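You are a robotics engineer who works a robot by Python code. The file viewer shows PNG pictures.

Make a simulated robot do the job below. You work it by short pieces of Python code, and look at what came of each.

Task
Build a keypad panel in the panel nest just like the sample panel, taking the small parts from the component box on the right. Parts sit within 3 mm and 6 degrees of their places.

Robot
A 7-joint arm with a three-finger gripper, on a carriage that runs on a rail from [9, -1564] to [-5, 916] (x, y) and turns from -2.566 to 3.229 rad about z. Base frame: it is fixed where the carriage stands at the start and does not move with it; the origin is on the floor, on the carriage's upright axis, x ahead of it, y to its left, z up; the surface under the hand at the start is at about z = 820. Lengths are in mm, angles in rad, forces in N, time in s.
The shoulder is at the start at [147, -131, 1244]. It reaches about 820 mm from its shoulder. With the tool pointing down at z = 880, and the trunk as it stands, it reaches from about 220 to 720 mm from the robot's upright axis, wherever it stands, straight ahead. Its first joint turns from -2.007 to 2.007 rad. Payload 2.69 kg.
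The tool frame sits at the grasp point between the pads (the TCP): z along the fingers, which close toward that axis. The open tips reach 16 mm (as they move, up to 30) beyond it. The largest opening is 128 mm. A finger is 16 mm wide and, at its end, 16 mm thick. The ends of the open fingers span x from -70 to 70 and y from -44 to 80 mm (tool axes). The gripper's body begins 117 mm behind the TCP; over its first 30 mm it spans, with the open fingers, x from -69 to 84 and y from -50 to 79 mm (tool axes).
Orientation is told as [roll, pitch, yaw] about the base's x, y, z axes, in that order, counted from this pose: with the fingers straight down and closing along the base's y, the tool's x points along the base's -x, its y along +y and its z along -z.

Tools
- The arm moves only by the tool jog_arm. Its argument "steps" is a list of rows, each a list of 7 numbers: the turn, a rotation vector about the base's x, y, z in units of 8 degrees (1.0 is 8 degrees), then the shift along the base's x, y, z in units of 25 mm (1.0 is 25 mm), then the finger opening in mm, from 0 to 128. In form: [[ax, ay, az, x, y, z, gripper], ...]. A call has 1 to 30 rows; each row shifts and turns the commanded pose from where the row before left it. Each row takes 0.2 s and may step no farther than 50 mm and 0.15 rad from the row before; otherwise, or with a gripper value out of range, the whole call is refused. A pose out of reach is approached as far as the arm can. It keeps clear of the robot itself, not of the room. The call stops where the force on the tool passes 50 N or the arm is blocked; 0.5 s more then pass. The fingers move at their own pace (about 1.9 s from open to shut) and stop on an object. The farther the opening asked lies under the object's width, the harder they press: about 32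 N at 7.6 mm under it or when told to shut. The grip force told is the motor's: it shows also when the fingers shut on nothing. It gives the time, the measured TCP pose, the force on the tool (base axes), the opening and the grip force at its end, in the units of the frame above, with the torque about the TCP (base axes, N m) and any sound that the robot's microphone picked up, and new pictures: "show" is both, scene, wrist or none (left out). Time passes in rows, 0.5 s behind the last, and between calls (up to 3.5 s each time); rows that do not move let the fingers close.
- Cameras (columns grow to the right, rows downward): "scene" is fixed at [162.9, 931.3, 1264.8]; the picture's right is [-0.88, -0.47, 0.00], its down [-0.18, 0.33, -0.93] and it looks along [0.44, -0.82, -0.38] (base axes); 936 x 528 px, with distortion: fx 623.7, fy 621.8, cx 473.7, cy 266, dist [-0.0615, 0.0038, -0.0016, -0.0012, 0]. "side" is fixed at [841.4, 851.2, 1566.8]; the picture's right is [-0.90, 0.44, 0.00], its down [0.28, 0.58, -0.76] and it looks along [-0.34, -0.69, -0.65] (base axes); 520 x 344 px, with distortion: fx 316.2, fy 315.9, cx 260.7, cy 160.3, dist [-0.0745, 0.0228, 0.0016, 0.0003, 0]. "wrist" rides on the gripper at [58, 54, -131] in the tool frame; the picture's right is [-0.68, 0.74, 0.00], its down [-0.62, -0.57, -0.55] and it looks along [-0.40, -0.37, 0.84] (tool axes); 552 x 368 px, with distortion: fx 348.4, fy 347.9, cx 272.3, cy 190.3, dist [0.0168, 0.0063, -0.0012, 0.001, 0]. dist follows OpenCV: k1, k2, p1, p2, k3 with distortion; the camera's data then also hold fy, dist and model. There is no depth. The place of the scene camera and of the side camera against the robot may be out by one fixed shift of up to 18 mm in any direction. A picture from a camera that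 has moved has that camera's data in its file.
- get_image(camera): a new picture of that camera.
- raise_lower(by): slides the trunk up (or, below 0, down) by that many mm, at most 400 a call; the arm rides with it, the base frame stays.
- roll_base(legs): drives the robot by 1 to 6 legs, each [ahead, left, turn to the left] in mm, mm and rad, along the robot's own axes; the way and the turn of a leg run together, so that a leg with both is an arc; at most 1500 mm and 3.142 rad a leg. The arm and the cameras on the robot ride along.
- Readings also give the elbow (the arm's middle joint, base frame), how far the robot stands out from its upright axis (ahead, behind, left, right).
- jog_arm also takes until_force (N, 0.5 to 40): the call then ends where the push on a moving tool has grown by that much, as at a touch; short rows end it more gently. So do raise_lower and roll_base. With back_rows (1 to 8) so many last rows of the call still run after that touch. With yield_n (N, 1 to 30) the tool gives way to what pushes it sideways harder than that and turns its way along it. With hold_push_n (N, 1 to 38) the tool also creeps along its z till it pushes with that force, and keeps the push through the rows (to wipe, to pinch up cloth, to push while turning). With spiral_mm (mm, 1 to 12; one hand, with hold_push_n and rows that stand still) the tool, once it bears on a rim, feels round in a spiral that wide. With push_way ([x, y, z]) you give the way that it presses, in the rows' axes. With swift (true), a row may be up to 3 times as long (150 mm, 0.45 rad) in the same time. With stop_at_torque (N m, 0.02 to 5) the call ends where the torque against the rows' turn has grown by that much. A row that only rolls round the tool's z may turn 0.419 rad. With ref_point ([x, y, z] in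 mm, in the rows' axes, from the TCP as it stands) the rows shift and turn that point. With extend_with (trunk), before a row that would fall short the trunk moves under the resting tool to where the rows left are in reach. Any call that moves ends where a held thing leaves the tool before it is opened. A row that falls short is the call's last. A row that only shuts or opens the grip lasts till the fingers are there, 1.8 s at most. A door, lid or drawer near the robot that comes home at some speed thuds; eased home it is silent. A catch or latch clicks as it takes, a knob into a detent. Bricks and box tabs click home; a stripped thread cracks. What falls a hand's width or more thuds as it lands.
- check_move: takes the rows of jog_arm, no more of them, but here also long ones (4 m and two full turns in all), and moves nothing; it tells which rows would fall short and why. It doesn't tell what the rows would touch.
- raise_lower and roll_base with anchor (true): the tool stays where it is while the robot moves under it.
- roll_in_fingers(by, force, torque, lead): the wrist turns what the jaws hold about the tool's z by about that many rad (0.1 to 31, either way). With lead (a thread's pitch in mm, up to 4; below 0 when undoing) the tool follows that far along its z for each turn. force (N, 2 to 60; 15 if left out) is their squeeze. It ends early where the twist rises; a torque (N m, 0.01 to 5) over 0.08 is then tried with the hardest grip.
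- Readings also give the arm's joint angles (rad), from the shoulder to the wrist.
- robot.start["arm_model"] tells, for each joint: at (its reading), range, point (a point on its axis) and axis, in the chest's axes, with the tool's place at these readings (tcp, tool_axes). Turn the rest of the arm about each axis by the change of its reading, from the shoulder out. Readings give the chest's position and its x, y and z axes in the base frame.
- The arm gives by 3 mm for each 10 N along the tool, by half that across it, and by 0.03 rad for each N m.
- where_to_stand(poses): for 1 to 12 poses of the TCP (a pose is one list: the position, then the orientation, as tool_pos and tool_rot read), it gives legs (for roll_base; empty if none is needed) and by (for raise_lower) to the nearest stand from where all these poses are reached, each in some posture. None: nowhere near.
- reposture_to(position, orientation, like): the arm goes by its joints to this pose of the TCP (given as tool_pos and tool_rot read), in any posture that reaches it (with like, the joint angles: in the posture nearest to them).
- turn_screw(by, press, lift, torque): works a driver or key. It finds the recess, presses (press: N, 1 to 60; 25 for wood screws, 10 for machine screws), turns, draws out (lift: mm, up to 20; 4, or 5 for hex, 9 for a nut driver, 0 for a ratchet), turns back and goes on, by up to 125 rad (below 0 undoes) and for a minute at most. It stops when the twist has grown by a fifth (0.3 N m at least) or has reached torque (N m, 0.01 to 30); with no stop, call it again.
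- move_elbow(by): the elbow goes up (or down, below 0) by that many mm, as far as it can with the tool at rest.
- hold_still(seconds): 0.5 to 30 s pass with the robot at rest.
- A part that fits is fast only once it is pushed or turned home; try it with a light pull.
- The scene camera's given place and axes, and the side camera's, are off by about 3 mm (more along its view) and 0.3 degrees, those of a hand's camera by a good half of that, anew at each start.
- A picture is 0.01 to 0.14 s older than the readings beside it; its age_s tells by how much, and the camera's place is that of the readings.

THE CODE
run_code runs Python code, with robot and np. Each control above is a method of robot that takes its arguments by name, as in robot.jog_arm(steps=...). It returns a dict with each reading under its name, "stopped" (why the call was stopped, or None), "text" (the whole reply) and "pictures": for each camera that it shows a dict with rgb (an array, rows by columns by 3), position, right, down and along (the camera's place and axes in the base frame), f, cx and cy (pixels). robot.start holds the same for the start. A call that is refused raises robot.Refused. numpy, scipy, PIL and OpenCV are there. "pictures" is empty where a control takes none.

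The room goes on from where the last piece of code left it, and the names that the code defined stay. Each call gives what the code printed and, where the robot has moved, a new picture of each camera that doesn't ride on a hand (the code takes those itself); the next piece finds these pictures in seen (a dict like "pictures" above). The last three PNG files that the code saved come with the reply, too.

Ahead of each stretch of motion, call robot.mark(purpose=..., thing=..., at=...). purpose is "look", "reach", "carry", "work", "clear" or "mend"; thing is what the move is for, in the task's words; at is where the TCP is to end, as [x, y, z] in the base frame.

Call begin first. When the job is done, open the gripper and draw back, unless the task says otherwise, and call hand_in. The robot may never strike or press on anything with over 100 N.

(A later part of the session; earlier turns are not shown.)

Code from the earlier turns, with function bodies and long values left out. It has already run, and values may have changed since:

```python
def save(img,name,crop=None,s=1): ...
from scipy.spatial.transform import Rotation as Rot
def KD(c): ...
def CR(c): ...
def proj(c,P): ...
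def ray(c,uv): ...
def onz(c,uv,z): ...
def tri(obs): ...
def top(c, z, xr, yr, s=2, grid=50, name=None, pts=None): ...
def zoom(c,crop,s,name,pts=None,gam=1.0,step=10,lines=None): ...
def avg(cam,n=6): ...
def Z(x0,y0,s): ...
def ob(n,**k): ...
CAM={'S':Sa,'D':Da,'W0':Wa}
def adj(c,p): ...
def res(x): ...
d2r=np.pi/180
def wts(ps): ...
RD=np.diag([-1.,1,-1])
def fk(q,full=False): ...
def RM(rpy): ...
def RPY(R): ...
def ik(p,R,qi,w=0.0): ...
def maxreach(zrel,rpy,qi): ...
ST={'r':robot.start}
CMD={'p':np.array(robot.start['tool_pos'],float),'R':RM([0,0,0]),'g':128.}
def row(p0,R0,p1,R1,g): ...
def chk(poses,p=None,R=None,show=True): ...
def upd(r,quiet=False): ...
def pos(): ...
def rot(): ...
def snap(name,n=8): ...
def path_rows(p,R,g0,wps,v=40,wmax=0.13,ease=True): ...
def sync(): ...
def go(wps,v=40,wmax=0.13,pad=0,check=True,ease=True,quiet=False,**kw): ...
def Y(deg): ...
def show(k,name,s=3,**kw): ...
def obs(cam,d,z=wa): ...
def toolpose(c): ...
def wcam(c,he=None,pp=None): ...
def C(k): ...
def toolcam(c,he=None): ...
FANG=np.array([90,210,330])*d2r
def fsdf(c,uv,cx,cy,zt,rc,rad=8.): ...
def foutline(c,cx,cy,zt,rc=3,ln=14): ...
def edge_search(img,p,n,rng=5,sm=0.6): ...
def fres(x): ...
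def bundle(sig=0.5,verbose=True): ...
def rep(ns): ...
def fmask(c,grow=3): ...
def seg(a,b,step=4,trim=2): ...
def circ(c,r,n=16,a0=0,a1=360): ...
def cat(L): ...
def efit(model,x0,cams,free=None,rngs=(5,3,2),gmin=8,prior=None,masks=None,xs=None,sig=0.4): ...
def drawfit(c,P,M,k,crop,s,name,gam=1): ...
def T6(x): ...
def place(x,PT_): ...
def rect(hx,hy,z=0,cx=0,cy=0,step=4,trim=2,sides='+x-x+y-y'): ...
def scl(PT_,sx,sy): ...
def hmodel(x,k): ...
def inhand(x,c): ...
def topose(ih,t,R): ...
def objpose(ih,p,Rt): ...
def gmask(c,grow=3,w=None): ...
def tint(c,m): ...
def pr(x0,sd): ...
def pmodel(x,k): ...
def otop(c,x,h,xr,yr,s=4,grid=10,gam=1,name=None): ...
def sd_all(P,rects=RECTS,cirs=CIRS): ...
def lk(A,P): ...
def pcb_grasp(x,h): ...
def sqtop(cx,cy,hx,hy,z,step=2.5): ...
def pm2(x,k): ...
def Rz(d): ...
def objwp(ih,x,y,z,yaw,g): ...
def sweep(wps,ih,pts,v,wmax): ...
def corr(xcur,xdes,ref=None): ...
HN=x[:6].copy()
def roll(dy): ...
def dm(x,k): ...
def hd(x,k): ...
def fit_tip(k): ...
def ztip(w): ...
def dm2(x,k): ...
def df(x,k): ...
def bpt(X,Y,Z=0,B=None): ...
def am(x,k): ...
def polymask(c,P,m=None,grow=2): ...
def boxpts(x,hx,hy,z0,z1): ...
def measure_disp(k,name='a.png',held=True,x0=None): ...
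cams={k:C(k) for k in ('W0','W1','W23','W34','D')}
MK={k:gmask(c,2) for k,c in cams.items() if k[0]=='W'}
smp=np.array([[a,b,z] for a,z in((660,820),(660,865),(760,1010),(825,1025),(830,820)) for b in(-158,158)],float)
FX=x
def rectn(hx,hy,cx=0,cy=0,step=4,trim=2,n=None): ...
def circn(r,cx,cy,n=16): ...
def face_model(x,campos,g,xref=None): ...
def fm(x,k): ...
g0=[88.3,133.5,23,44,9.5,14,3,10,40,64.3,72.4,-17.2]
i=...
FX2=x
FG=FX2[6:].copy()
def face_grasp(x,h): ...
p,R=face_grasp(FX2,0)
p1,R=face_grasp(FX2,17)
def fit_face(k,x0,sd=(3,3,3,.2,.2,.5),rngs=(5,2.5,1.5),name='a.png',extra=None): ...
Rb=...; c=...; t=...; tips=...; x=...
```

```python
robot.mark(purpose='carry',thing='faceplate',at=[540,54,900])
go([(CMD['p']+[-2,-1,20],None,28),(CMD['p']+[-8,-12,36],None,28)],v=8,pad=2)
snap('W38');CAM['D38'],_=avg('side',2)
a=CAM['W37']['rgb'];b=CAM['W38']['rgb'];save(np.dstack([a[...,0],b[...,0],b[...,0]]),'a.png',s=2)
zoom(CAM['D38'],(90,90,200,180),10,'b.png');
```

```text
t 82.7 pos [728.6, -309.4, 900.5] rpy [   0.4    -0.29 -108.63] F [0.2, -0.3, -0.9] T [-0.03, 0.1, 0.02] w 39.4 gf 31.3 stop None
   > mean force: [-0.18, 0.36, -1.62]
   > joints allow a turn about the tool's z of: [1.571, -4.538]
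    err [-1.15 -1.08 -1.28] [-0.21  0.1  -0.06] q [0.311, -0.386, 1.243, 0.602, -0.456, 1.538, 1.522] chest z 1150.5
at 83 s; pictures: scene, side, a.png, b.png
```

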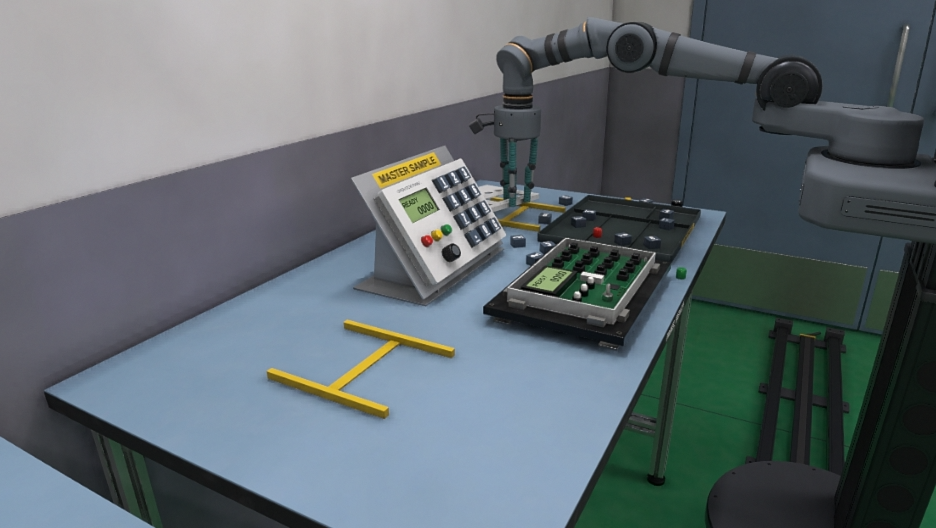

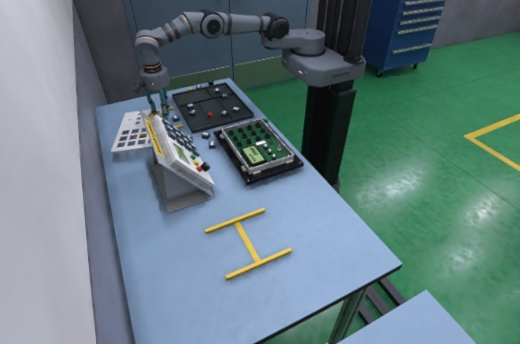

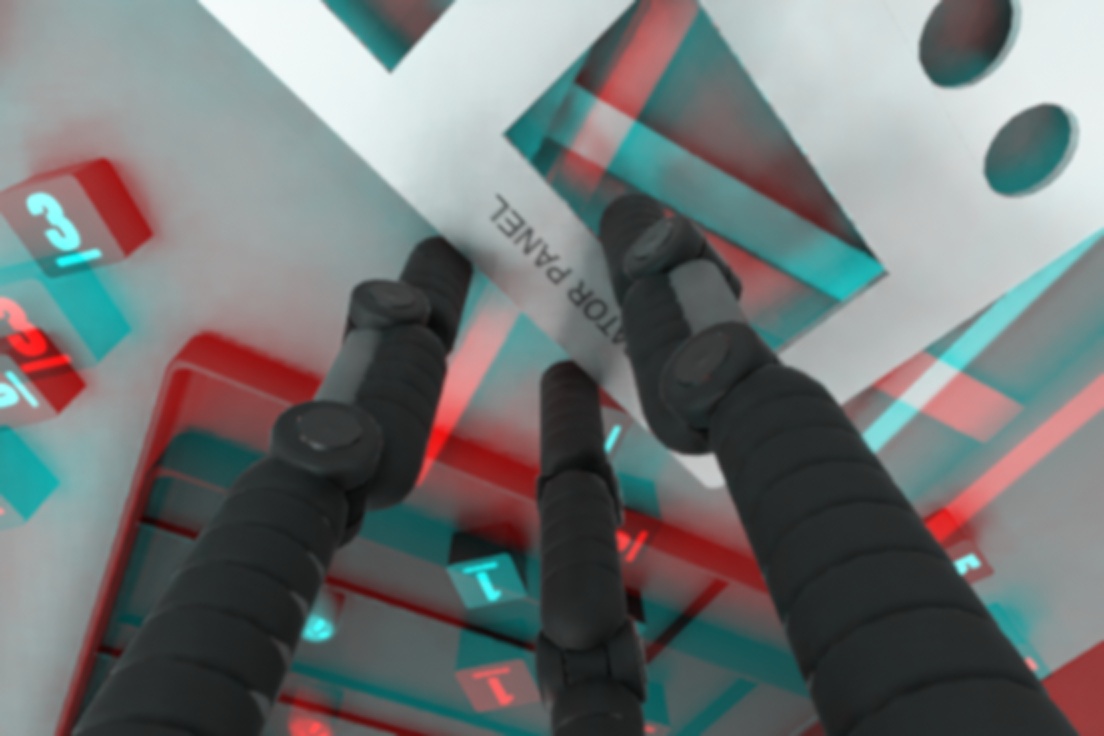

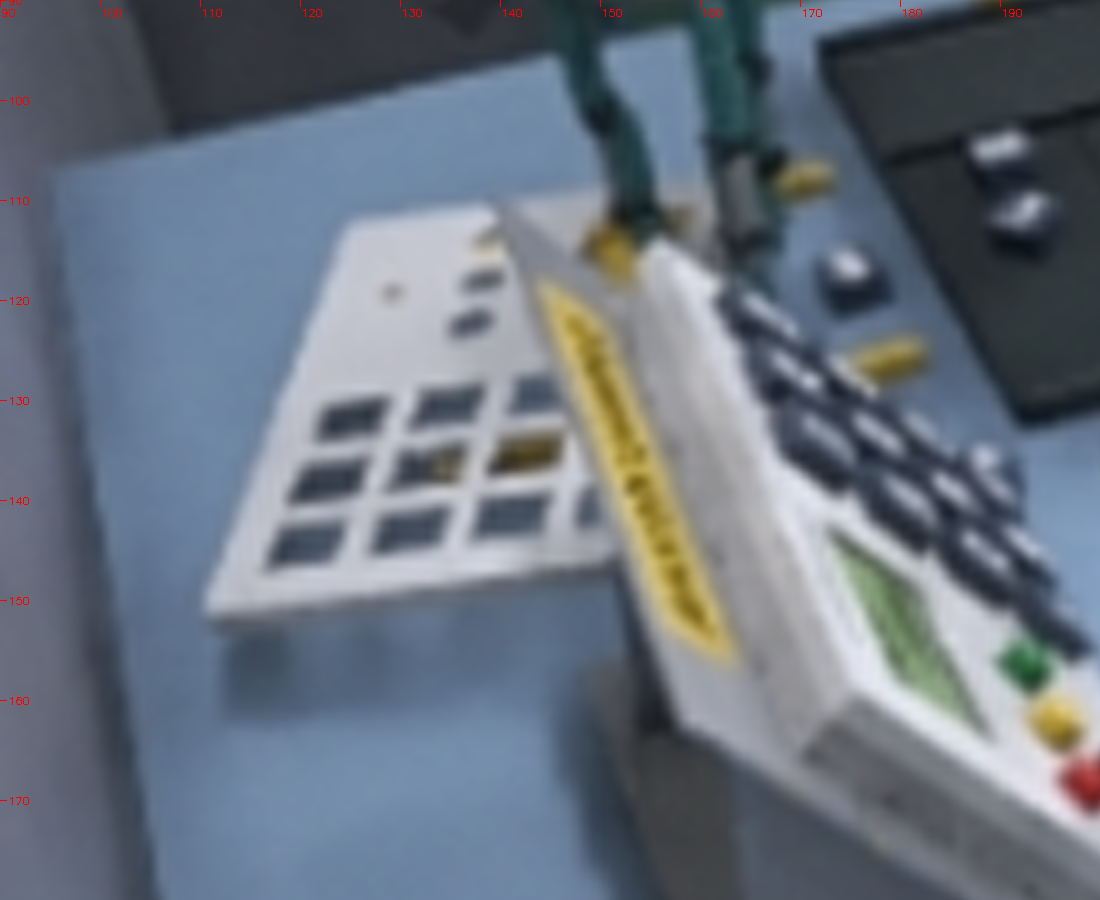

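```python
FG[4]=10;FG[5]=14.5;FG[11]=-17.4;FG[8]=40.4;FG[2]=23
x=fit_face('W37',np.r_[x[:3],FX2[3:5],x[5]],sd=(3,3,3,.03,.03,1),name=None);IH=inhand(x,C('W37'));print(IH[0],Rot.from_matrix(RD@IH[1]).as_euler('xyz')/d2r)
print(objpose(IH,CMD['p'],CMD['R']))
FR=rect(89,134,-11)
def owp(x,y,z,yaw,pit=0):
    p,R=topose(IH,[x,y,z],Rz(yaw)@Rot.from_euler('y',pit,degrees=True).as_matrix());return (p,R,28)
w1=[owp(808,-345,882,161.4,-3),owp(690,-375,900,172,-1),owp(560,-350,915,225)]
w2=[owp(480,-260,918,295),owp(457,-80,916,354),owp(457,-2.3,912,360.28),owp(457,-2.3,901,360.28)]
d=[np.hypot(np.maximum(648-P[:,0],0),np.maximum(-158-P[:,1],0)).min() for P in sweep(w1+w2,IH,FR,30,0.125)];print(np.round(d))
print([w[0].round() for w in w1+w2])
assert min(d[4:])>20
go(w1,v=30,wmax=0.125)
go(w2,v=30,wmax=0.125,pad=1)
snap('W39');CAM['S39'],_=avg('scene',2);CAM['D39'],_=avg('side',2);c=C('W39');x0=objpose(IH,c['P'],c['R']);print(x0)
x=fit_face('W39',x0,sd=(3,3,3,.05,.05,1))
zoom(CAM['S39'],(470,200,700,360),6,'b.png',gam=0.8);
```

```text
face [ 834.45 -270.97  835.92    0.47   -3.77  161.29] [0.08 0.06 0.25 0.13 0.03 0.06] 0.1648019466259799 115
[56.47 83.04 30.79] [  0.35  -4.23 -90.09]
[ 826.65 -281.35  871.57    0.4    -3.8   161.34]
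[  0.  11.  35.  44.  54.  63.  75.  75.  60.  47.  38.  43.  71. 100. 111. 108. 100.  86.  69.  47.  31.  38.  52.  60.  60.  51.  36.  36.  44.
  53.  62.  72.  82.  90.  95. 100. 101. 101.]
[array([ 711., -372.,  911.]), array([ 598., -419.,  926.]), array([ 540., -450.,  939.]), array([ 567., -313.,  942.]), array([547., -32., 940.]), array([542.,  55., 936.]), array([542.,  55., 925.])]
t 86.4 pos [539.1, -450.5, 938.0] rpy [  3.9    0.17 -45.21] F [-0.5, -0.9, -1.1] T [-0.1, 0.02, 0.01] w 39.4 gf 31.4 stop None
   > joints allow a turn about the tool's z of: [2.618, -3.316]
    err [-0.92 -0.28 -1.24] [-0.36  0.12 -0.29] q [1.204, -1.155, 0.696, 1.604, -0.171, 0.93, 0.443] chest z 1149.9
t 91.7 pos [540.0, 55.2, 924.7] rpy [ 4.07 -0.11 89.9 ] F [-0.2, 0.1, -3.3] T [0.07, -0.12, 0.0] w 39.4 gf 31.9 stop None
   > joints allow a turn about the tool's z of: [4.363, -1.745]
    err [-1.72  0.35 -0.54] [ 0.45 -0.17 -0.47] q [0.04, -0.852, 1.054, 0.908, -0.363, 1.456, -1.199] chest z 1149.4
[453.68  -1.17 900.     0.44  -0.17  -0.21]
face [453.58  -1.26 900.19   0.41  -0.48  -0.17] [0.07 0.06 0.17 0.07 0.17 0.05] 0.08343743032964893 110
at 92 s; pictures: scene, side, a.png, b.png
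```

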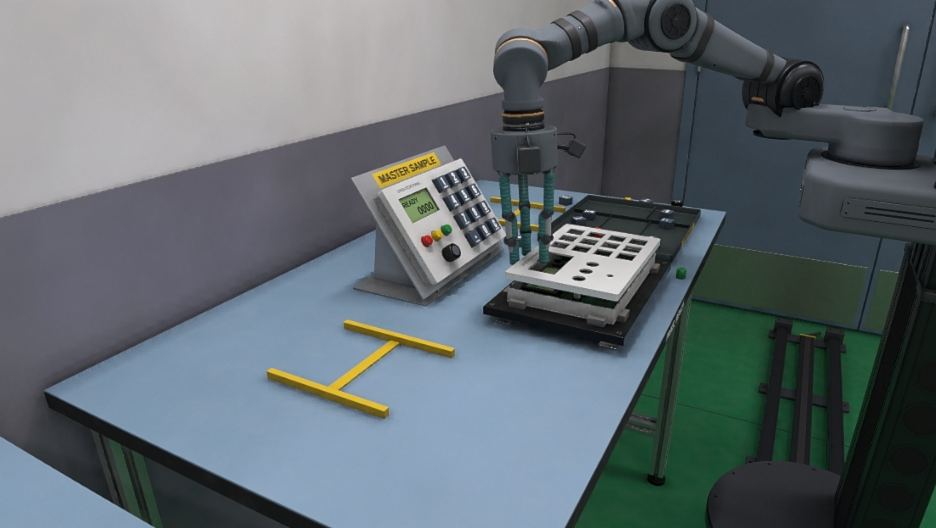

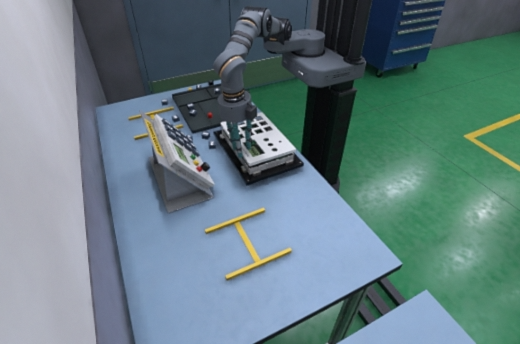

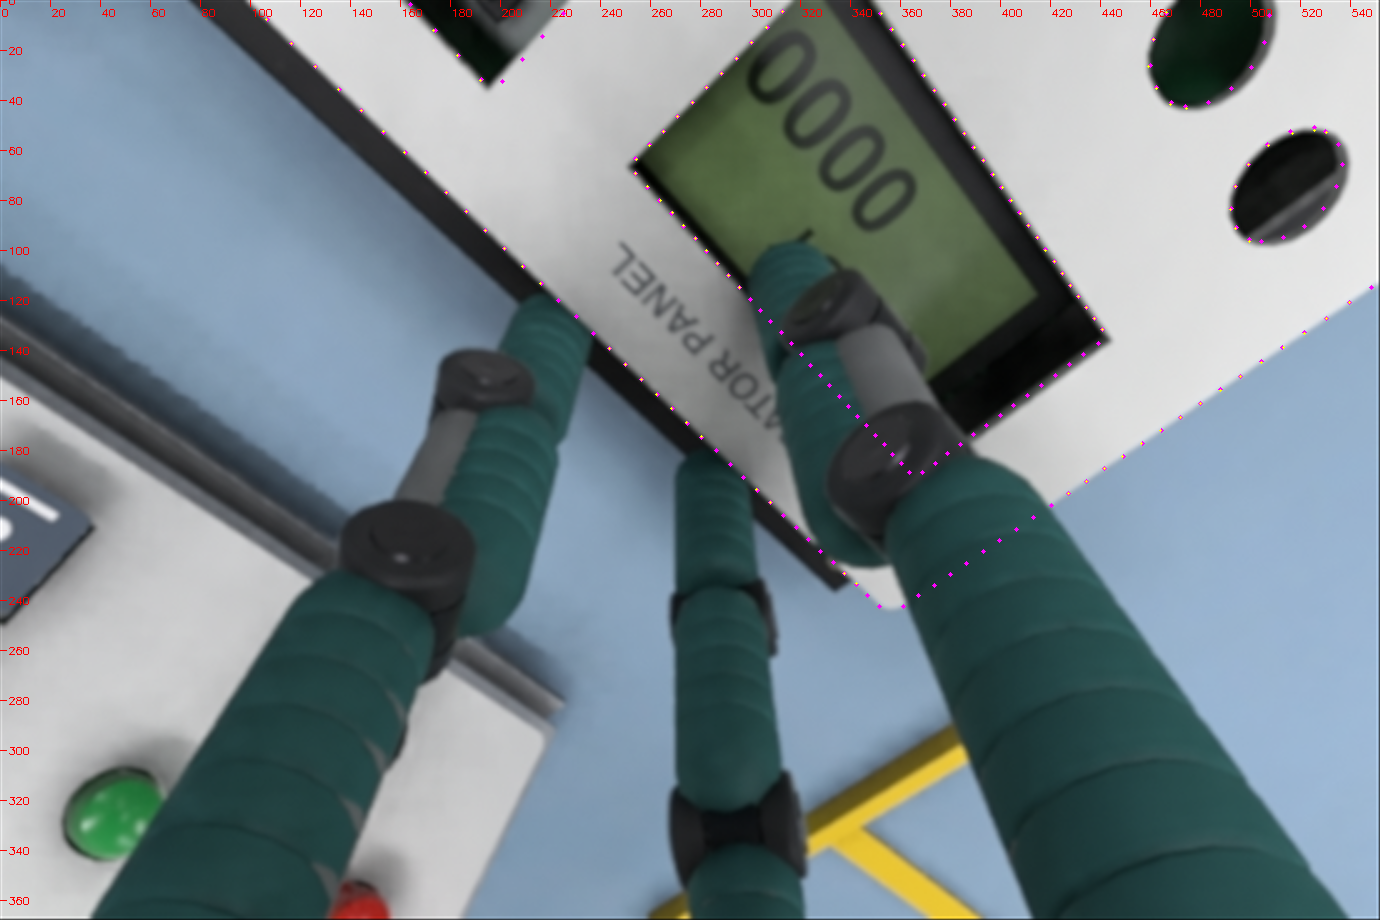

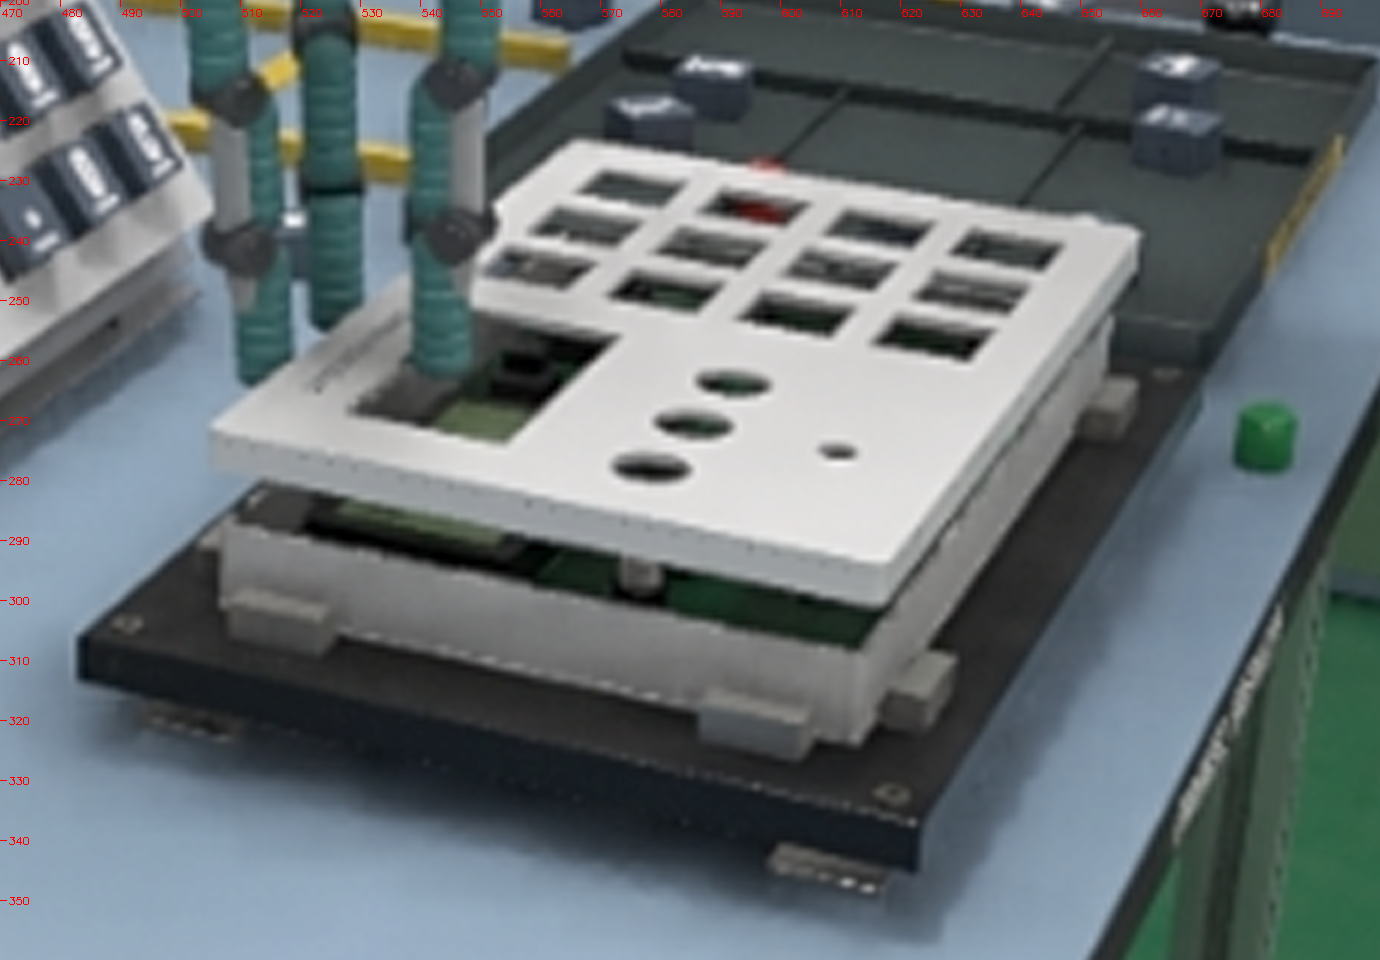

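```python
NR=rect(110,160,0,step=5,trim=4)
def nm(x,k): return place(x,scl(NR,x[6]/110,x[7]/160))
cams={k:C(k) for k in ('W1','W2','W3','W4','W11','W22')};MK={k:gmask(c,2) for k,c in cams.items()}
NFAR=rect(110,160,0,step=5,trim=4,sides='+x+y-y')
def nm(x,k): return place(x,scl(NFAR,x[6]/110,x[7]/160))
xn,i=efit(nm,[457.2,-1.9,849.5,0,0,0.3,110,160],cams,free=[1,2,5,6,7],rngs=(2.5,2,1.5),masks=MK,gmin=15);print('nest',xn,i['sd'],i['med'],i['n'])
# display in the board, from W33
c=C('W33');xd,i=efit(dm,[496.8,62,872.5,0,0,0.28],{'W33':c},free=[0,1,2,5],rngs=(4,2,1.5),masks={'W33':gmask(c,2)},gmin=15);print('display',xd,i['sd'],i['med'])
xh,i=efit(hmodel,np.r_[HN,85,130],{'W33':c},free=[0,1,2,5],rngs=(3,2,1.5),masks={'W33':gmask(c,2)});print('housing',xh,i['sd'],i['med'],i['n'])
for k in ('W11','W22'):
    xh_,i=efit(hmodel,np.r_[HN,85,130],{k:C(k)},free=[0,1,2,5],rngs=(3,2,1.5),masks={k:gmask(CAM[k],2)});print('housing',k,xh_,i['sd'],i['med'],i['n'])
c=C('W39');xf=x.copy()
fmk=polymask(c,boxpts(xf,89,134,0,0),None,2);t,R=T6(xf)
win=polymask(c,np.array([[19.5,22,0],[19.5,106,0],[61,22,0],[61,106,0]])@R.T+t,None,0)
mk=(fmk&~win)|gmask(c,2)
XD=np.array([496.7,62.0,872.5,0,0,0.28])
REF=cat([nm(xn,0),dm(XD,0)])
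def refm(y,k):
    c0=np.array([520,60,860.]);R=Rz(y[3]);return (REF[0]-c0)@R.T+c0+y[:3],REF[1]@R.T
y,i=efit(refm,[0,0,0,0],{'W39':c},rngs=(5,2.5,1.5),masks={'W39':mk},gmin=6,prior=pr([0,0,0,0],[2,2,1,.3]));print('world shift in this picture',y,i['sd'],i['med'],i['n'])
drawfit(c,refm(y,0)[0],i['M'],'W39',(0,0,552,368),2.5,'a.png')
cams={k:C(k) for k in ('S39','D39')}
MK={k:fmask(c_,4) for k,c_ in cams.items()}
f=lambda x,kk:face_model(x,cams[kk]['position'],FG,xf)
xs,i=efit(f,xf,cams,rngs=(2.5,2,1.5),masks=MK,gmin=10);print('face by fixed cameras',xs,i['sd'],i['med'],i['n'])
drawfit(cams['S39'],f(xs,'S39')[0],i['M'],'S39',(490,210,680,330),8,'b.png')
```

```text
nest [457.2   -1.94 847.57   0.     0.     0.3  109.97 159.94] [0.04 0.1  0.02 0.08 0.05] 0.11709851409386221 431
display [497.21  61.94 873.39   0.     0.     0.12] [0.08 0.05 0.23 0.09] 0.09383722283767913
housing [457.34  -2.3  874.08   0.     0.     0.28  85.   130.  ] [0.06 0.04 0.08 0.04] 0.042925098134967324 108
housing W11 [456.54  -2.82 873.86   0.     0.     0.2   85.   130.  ] [0.07 0.16 0.15 0.04] 0.10624991454969901 87
housing W22 [456.53  -2.74 874.28   0.     0.     0.31  85.   130.  ] [0.05 0.09 0.09 0.04] 0.11666101222170658 109
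world shift in this picture [-0.94 -0.22  1.04 -0.08] [0.03 0.14 0.16 0.04] 0.07681166368528013 78
face by fixed cameras [455.07  -1.81 900.7   -0.06   0.05  -0.12] [0.07 0.24 0.1  0.03 0.05 0.04] 0.1664847250119951 1058
at 92 s; pictures: a.png, b.png
```

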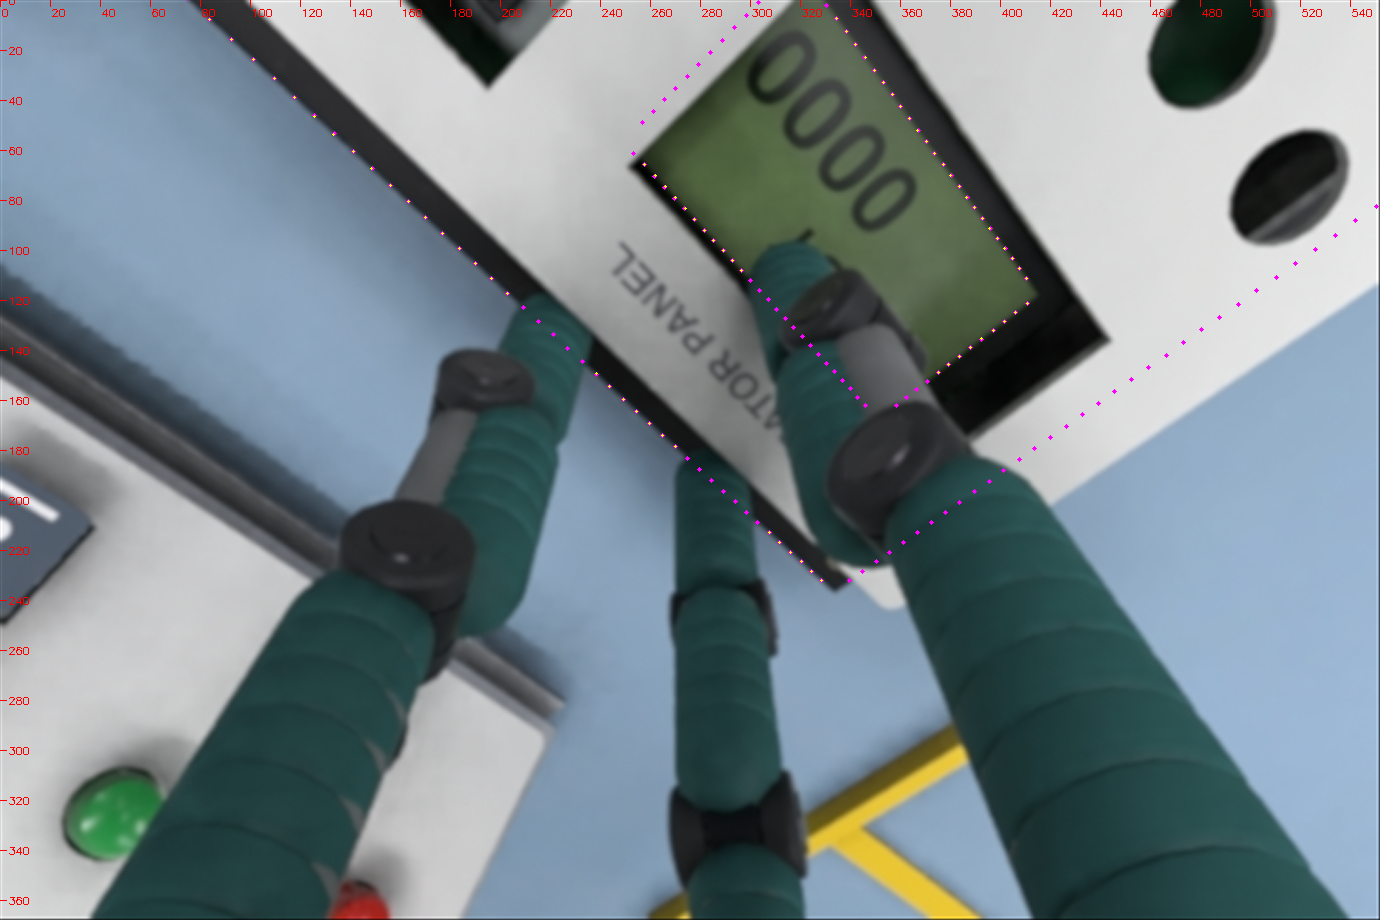

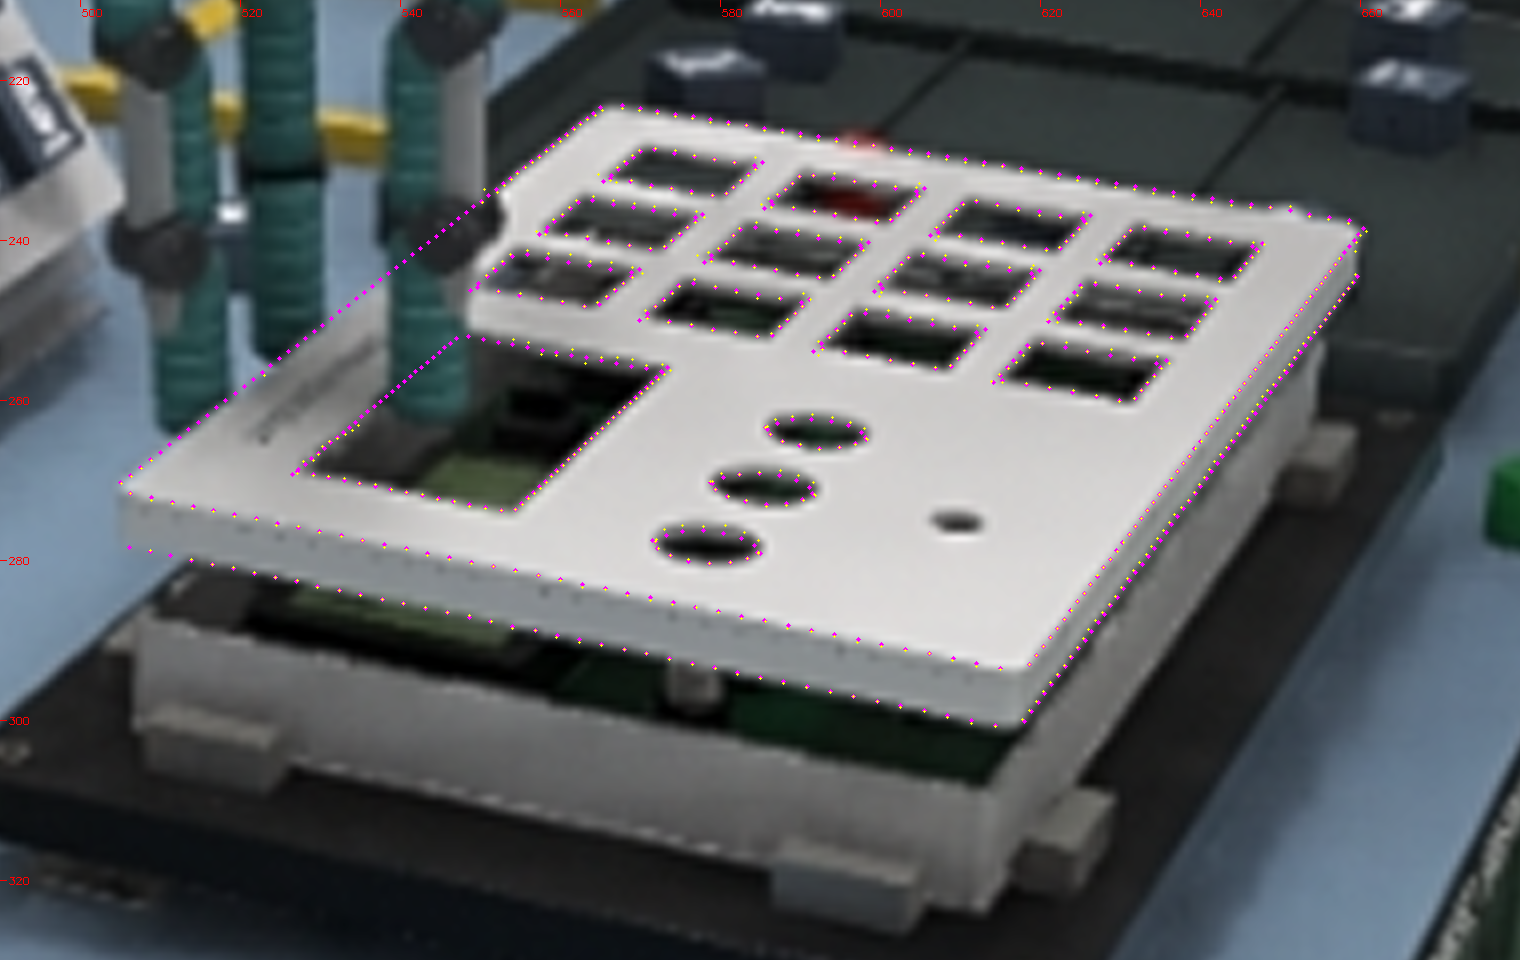

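```python
def measure_face(n,name='a.png'):
    k='W%d'%n;snap(k);CAM['S%d'%n],_=avg('scene',2);CAM['D%d'%n],_=avg('side',2);c=C(k);x0=objpose(IH,c['P'],c['R'])
    xf=fit_face(k,x0,sd=(3,3,3,.05,.05,1),name=None);t,R=T6(xf)
    fmk=polymask(c,boxpts(xf,89,134,0,0),None,2);win=polymask(c,np.array([[19.5,22,0],[19.5,106,0],[61,22,0],[61,106,0]])@R.T+t,None,0)
    y,i=efit(refm,[0,0,0,0],{k:c},rngs=(4,2.5,1.5),masks={k:(fmk&~win)|gmask(c,2)},gmin=6,prior=pr([0,0,0,0],[1,1,.7,.2]));print('world shift',y,i['sd'],i['med'],i['n'])
    drawfit(c,np.vstack([refm(y,0)[0],face_model(xf,c['position'],FG)[0]]),i['M'],k,(0,0,552,368),2,name)
    xw=xf-np.r_[y[:3],0,0,y[3]];print('face by wrist',xw)
    cams={kk:C(kk) for kk in ('S%d'%n,'D%d'%n)};MK={kk:fmask(c_,4) for kk,c_ in cams.items()}
    x00=xw.copy();x00[3]-=0.45
    f=lambda x,kk:face_model(x,cams[kk]['position'],FG,x00)
    xs,i=efit(f,x00,cams,rngs=(2,1.5,1),masks=MK,gmin=10);print('face by fixed cameras',xs,i['sd'],i['med'],i['n'])
    zoom(CAM['S%d'%n],(480,215,680,345),7,'b.png',gam=0.9)
    return xw,xs
p,R=corr([454.8,-1.45,900.2,-0.03,0.03,-0.11],[456.9,-2.5,889.5,0,0,0.28])
go([(p,R,28)],v=3,until_force=4)
xw,xs=measure_face(40)
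```

```text
t 93.0 pos [541.7, 55.5, 913.5] rpy [ 4.3   0.   90.47] F [0.2, -0.3, -1.9] T [0.07, -0.15, 0.01] w 39.4 gf 31.5 stop None
   > joints allow a turn about the tool's z of: [4.363, -1.745]
    err [-1.72  1.12 -1.11] [ 0.31  0.1  -0.29] q [0.059, -0.871, 1.1, 0.86, -0.365, 1.463, -1.21] chest z 1151.1
face [456.2   -2.38 889.85   0.06   0.05   0.42] [0.07 0.06 0.25 0.12 0.1  0.06] 0.10418568564339914 109
world shift [-0.11 -0.53  0.11  0.02] [0.03 0.13 0.14 0.04] 0.09433044622660865 77
face by wrist [456.31  -1.85 889.73   0.06   0.05   0.4 ]
face by fixed cameras [456.56  -2.35 891.16  -0.22   0.24   0.42] [0.08 0.26 0.11 0.03 0.06 0.04] 0.16254239417324634 979
at 93 s; pictures: scene, side, a.png, b.png
```

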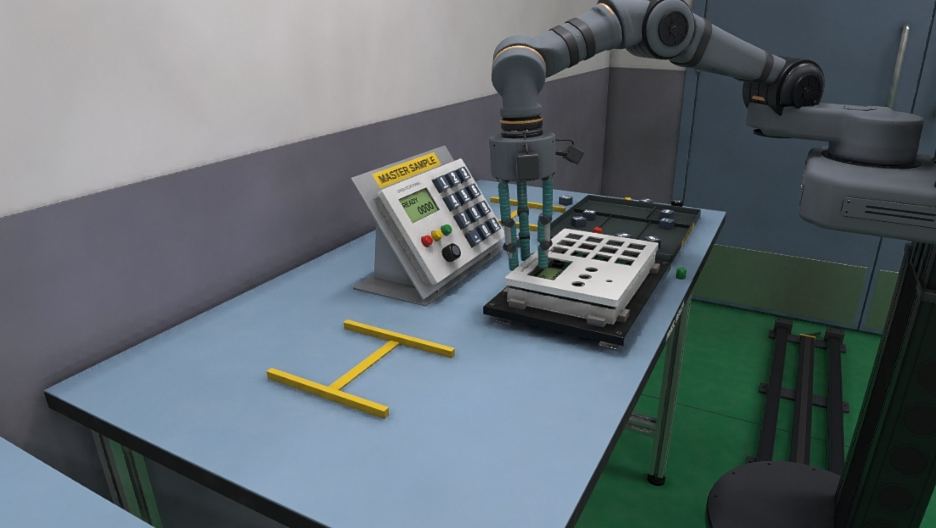

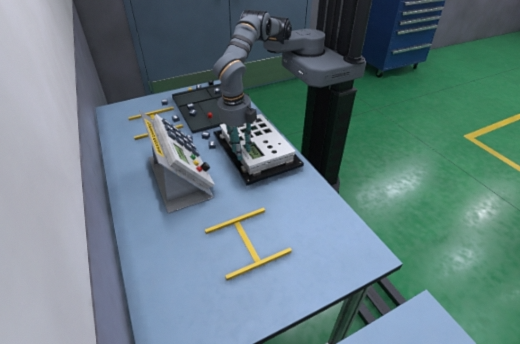

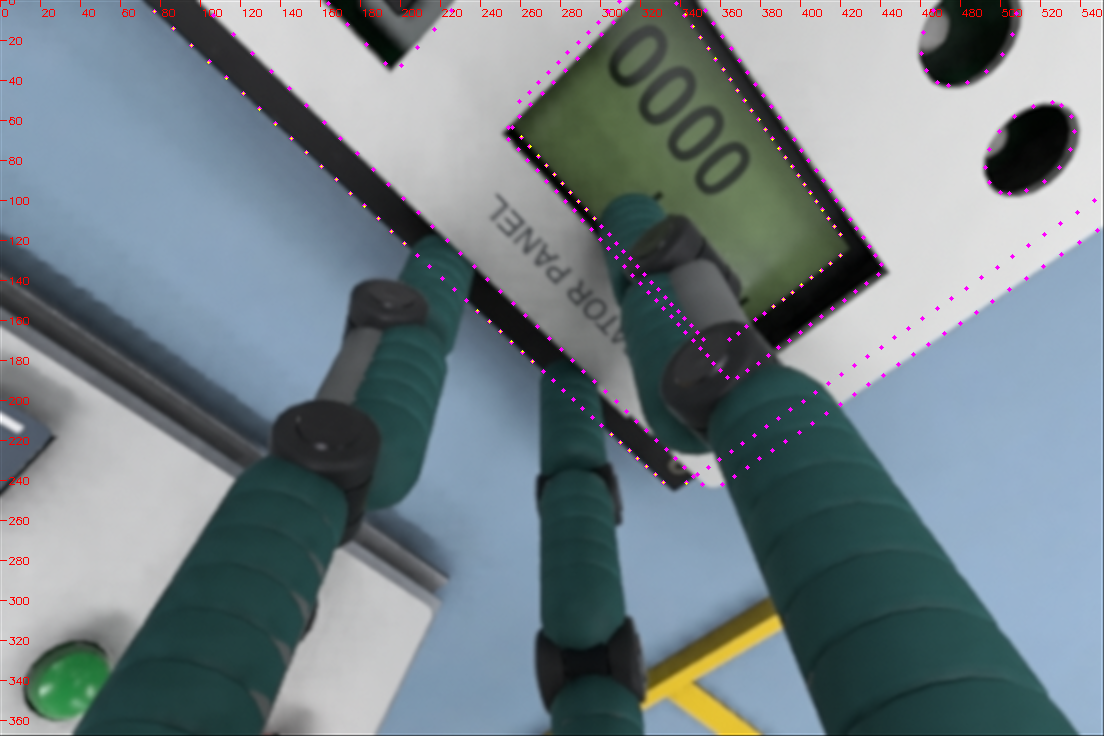

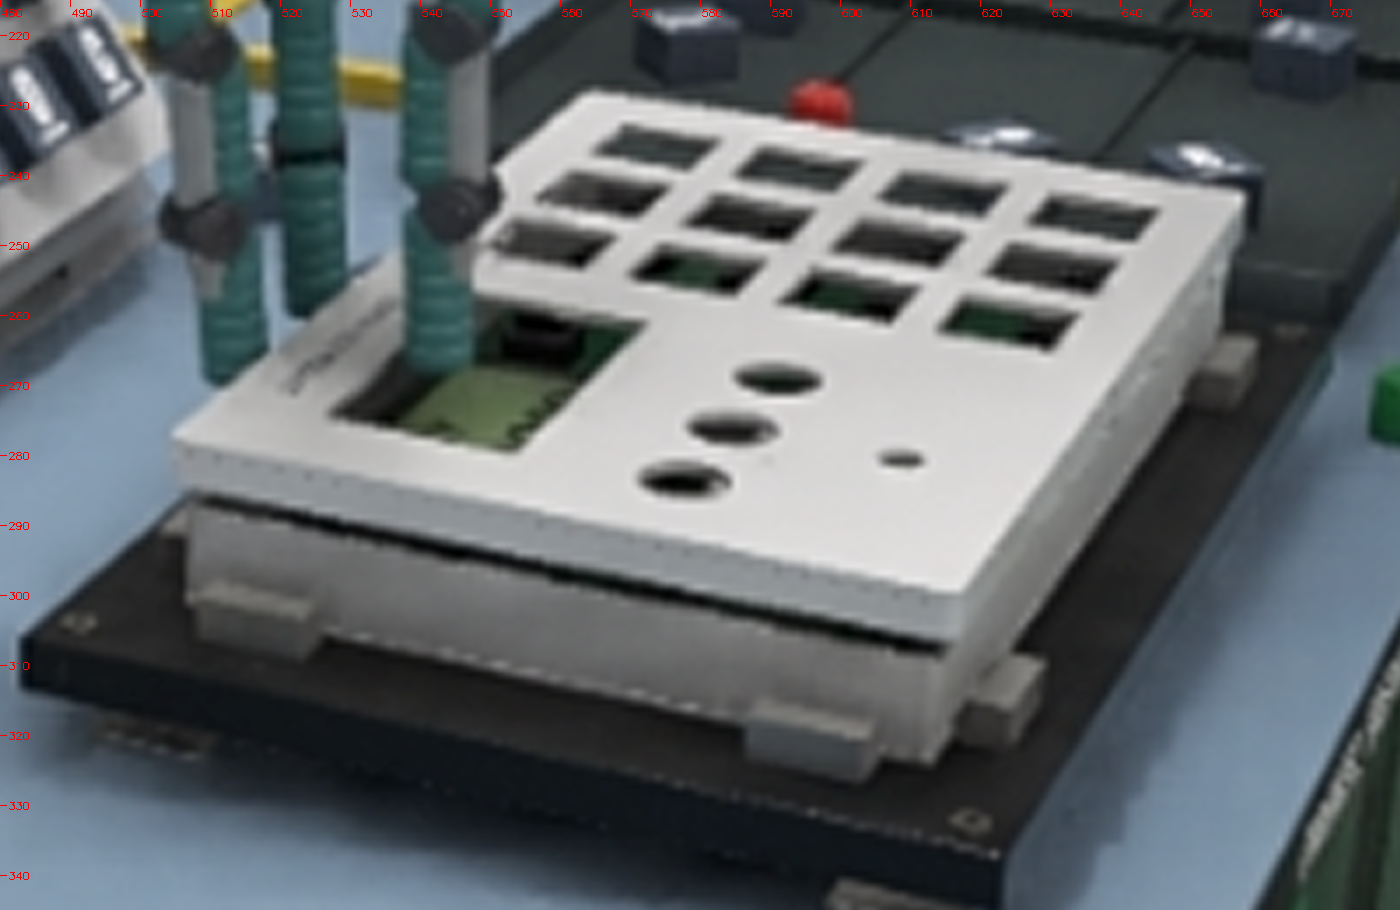

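```python
p,R=corr([456.45,-2.1,890.3,-0.1,0.17,0.41],[456.9,-2.45,890.3,0,0,0.28])
go([(p+[0,0,-2],R,28),(p+[0,0,-16],R,28)],v=2,until_force=4,ease=False)
xw,xs=measure_face(41)
```

```text
t 95.3 pos [542.5, 54.4, 900.2] rpy [ 4.07  0.11 90.3 ] F [-1.1, 1.1, 0.8] T [0.07, -0.04, -0.05] w 38.8 gf 31.4 stop stopped in row 8: the force on the tool changed by as much as was asked; the commanded pose now lies on the row's line, as far along as the tool got
   > joints allow a turn about the tool's z of: [4.189, -1.745]
   > stopped in row 8: the force on the tool changed by as much as was asked; the commanded pose now lies on the row's line, as far along as the tool got
face [457.27  -2.97 876.37   0.2   -0.16   0.21] [0.05 0.05 0.12 0.05 0.05 0.04] 0.06266337579698482 107
world shift [ 0.45  0.94 -2.16  0.06] [0.04 0.15 0.15 0.04] 0.07828110177964825 56
face by wrist [456.82  -3.91 878.54   0.2   -0.16   0.15]
face by fixed cameras [458.02  -3.75 877.48  -0.31   0.16   0.13] [0.08 0.27 0.12 0.04 0.06 0.04] 0.18738906336724642 992
at 95 s; pictures: scene, side, a.png, b.png
```

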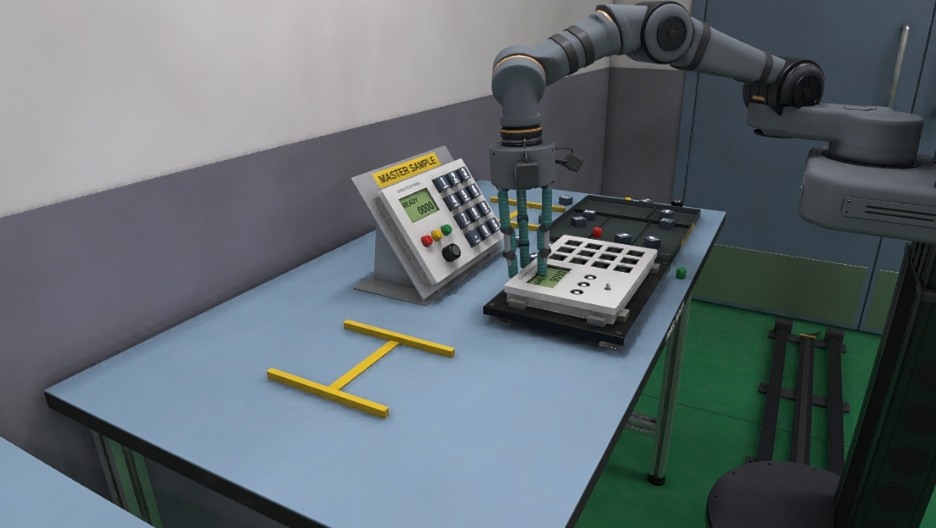

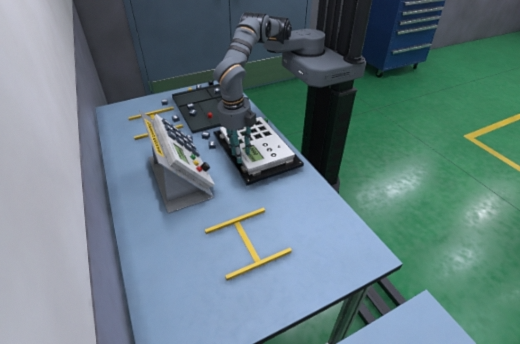

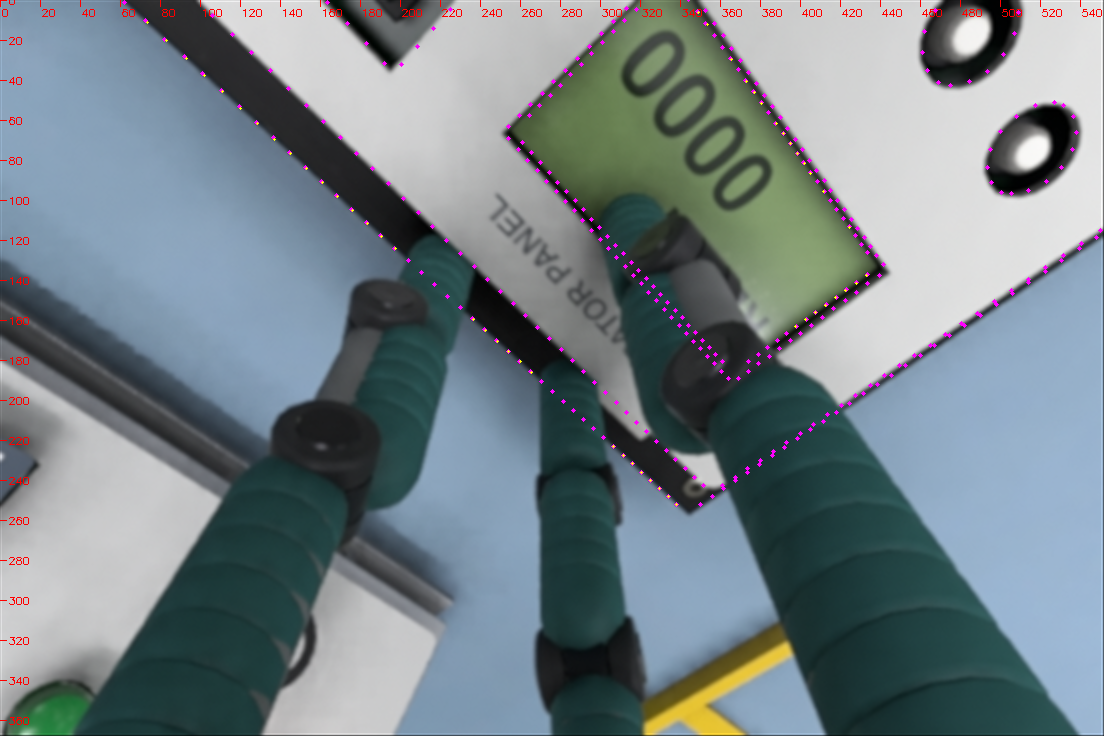

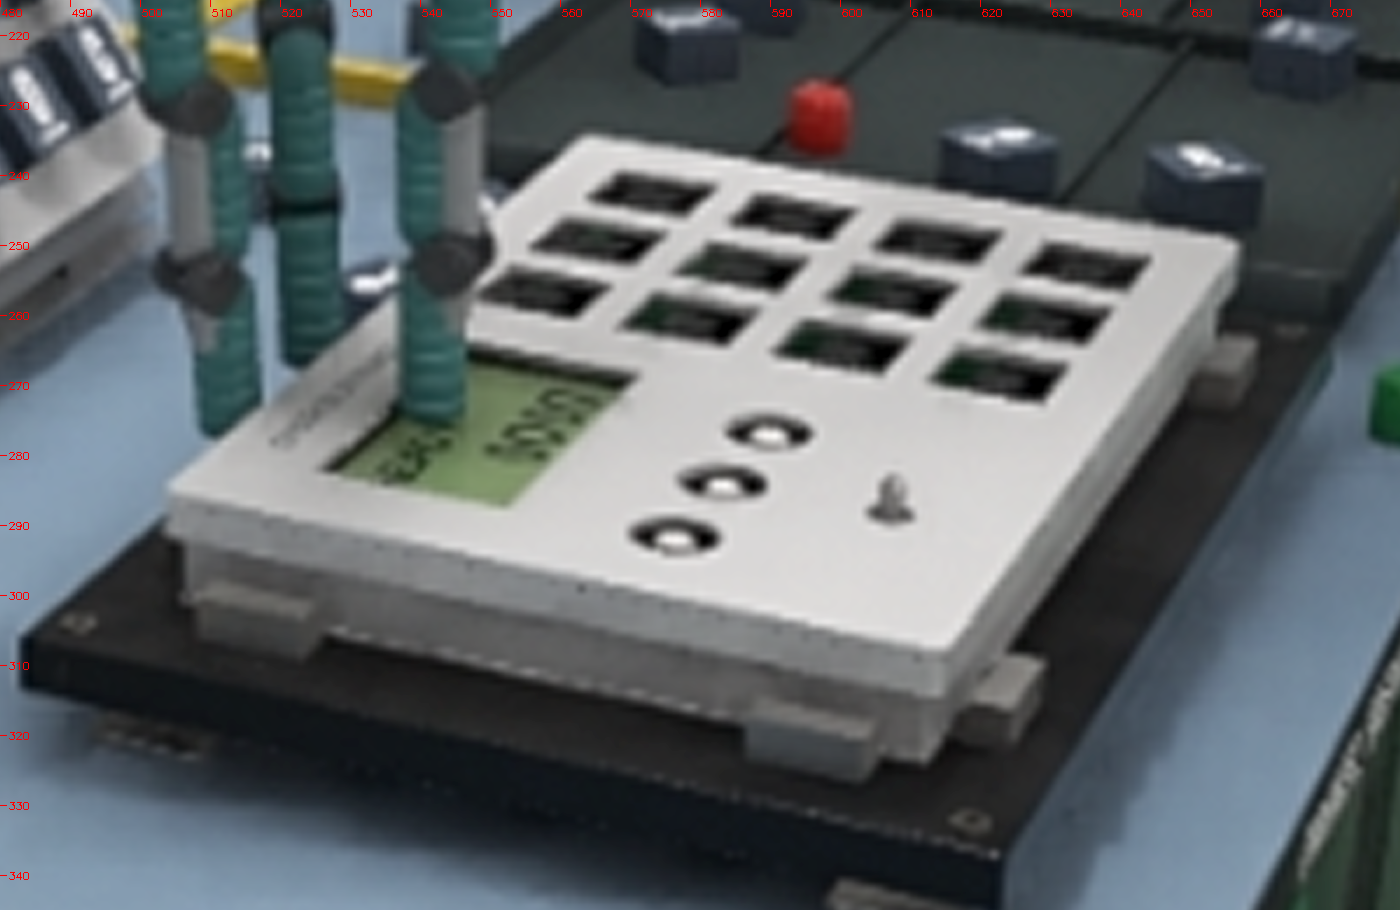

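```python
go([(CMD['p']+[0,0,0.6],None,47)],check=False,quiet=True,pad=1)
go([(CMD['p']+[0,0,14],None,47)],v=10,quiet=True)
robot.mark(purpose='work',thing='faceplate',at=[457,14,905])
go([([500,35,925],Y(90),10),([457.3,14,915],Y(90),10)],v=22,pad=1)
snap('W42');show('W42','a.png',2)
zt=ztip(10);print(zt)
go([([457.3,14,877+zt-13],Y(90),10)],v=2.8,until_force=30,ease=False)
snap('W43');print('tips z',C('W43')['P'][2]-zt)
CAM['S43'],_=avg('scene',2);zoom(CAM['S43'],(480,215,680,345),7,'b.png',gam=0.9);
```

```text
t 98.5 pos [458.0, 13.6, 915.0] rpy [-0.11 -0.11 90.36] F [-0.4, 0.0, -0.3] T [0.02, 0.04, 0.02] w 9.6 gf 0.0 stop None
   > joints allow a turn about the tool's z of: [4.014, -2.094]
    err [ 0.7 -0.4  0. ] [ 0.11 -0.11  0.36] q [0.456, -1.438, 0.904, 1.279, -0.304, 1.117, -0.895] chest z 1151.1
28.186988356268092
t 100.6 pos [457.0, 12.9, 904.6] rpy [-0.06 -0.11 90.24] F [-1.1, -3.4, 25.6] T [-0.21, 0.16, 0.01] w 9.6 gf 0.0 stop None
   > joints allow a turn about the tool's z of: [4.014, -2.094]
   > heard: snap
    err [-0.3  -1.1  12.41] [ 0.11 -0.06  0.24] q [0.456, -1.436, 0.932, 1.278, -0.293, 1.089, -0.89] chest z 1151.7
tips z 876.6765981110268
at 101 s; pictures: scene, side, a.png, b.png
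```

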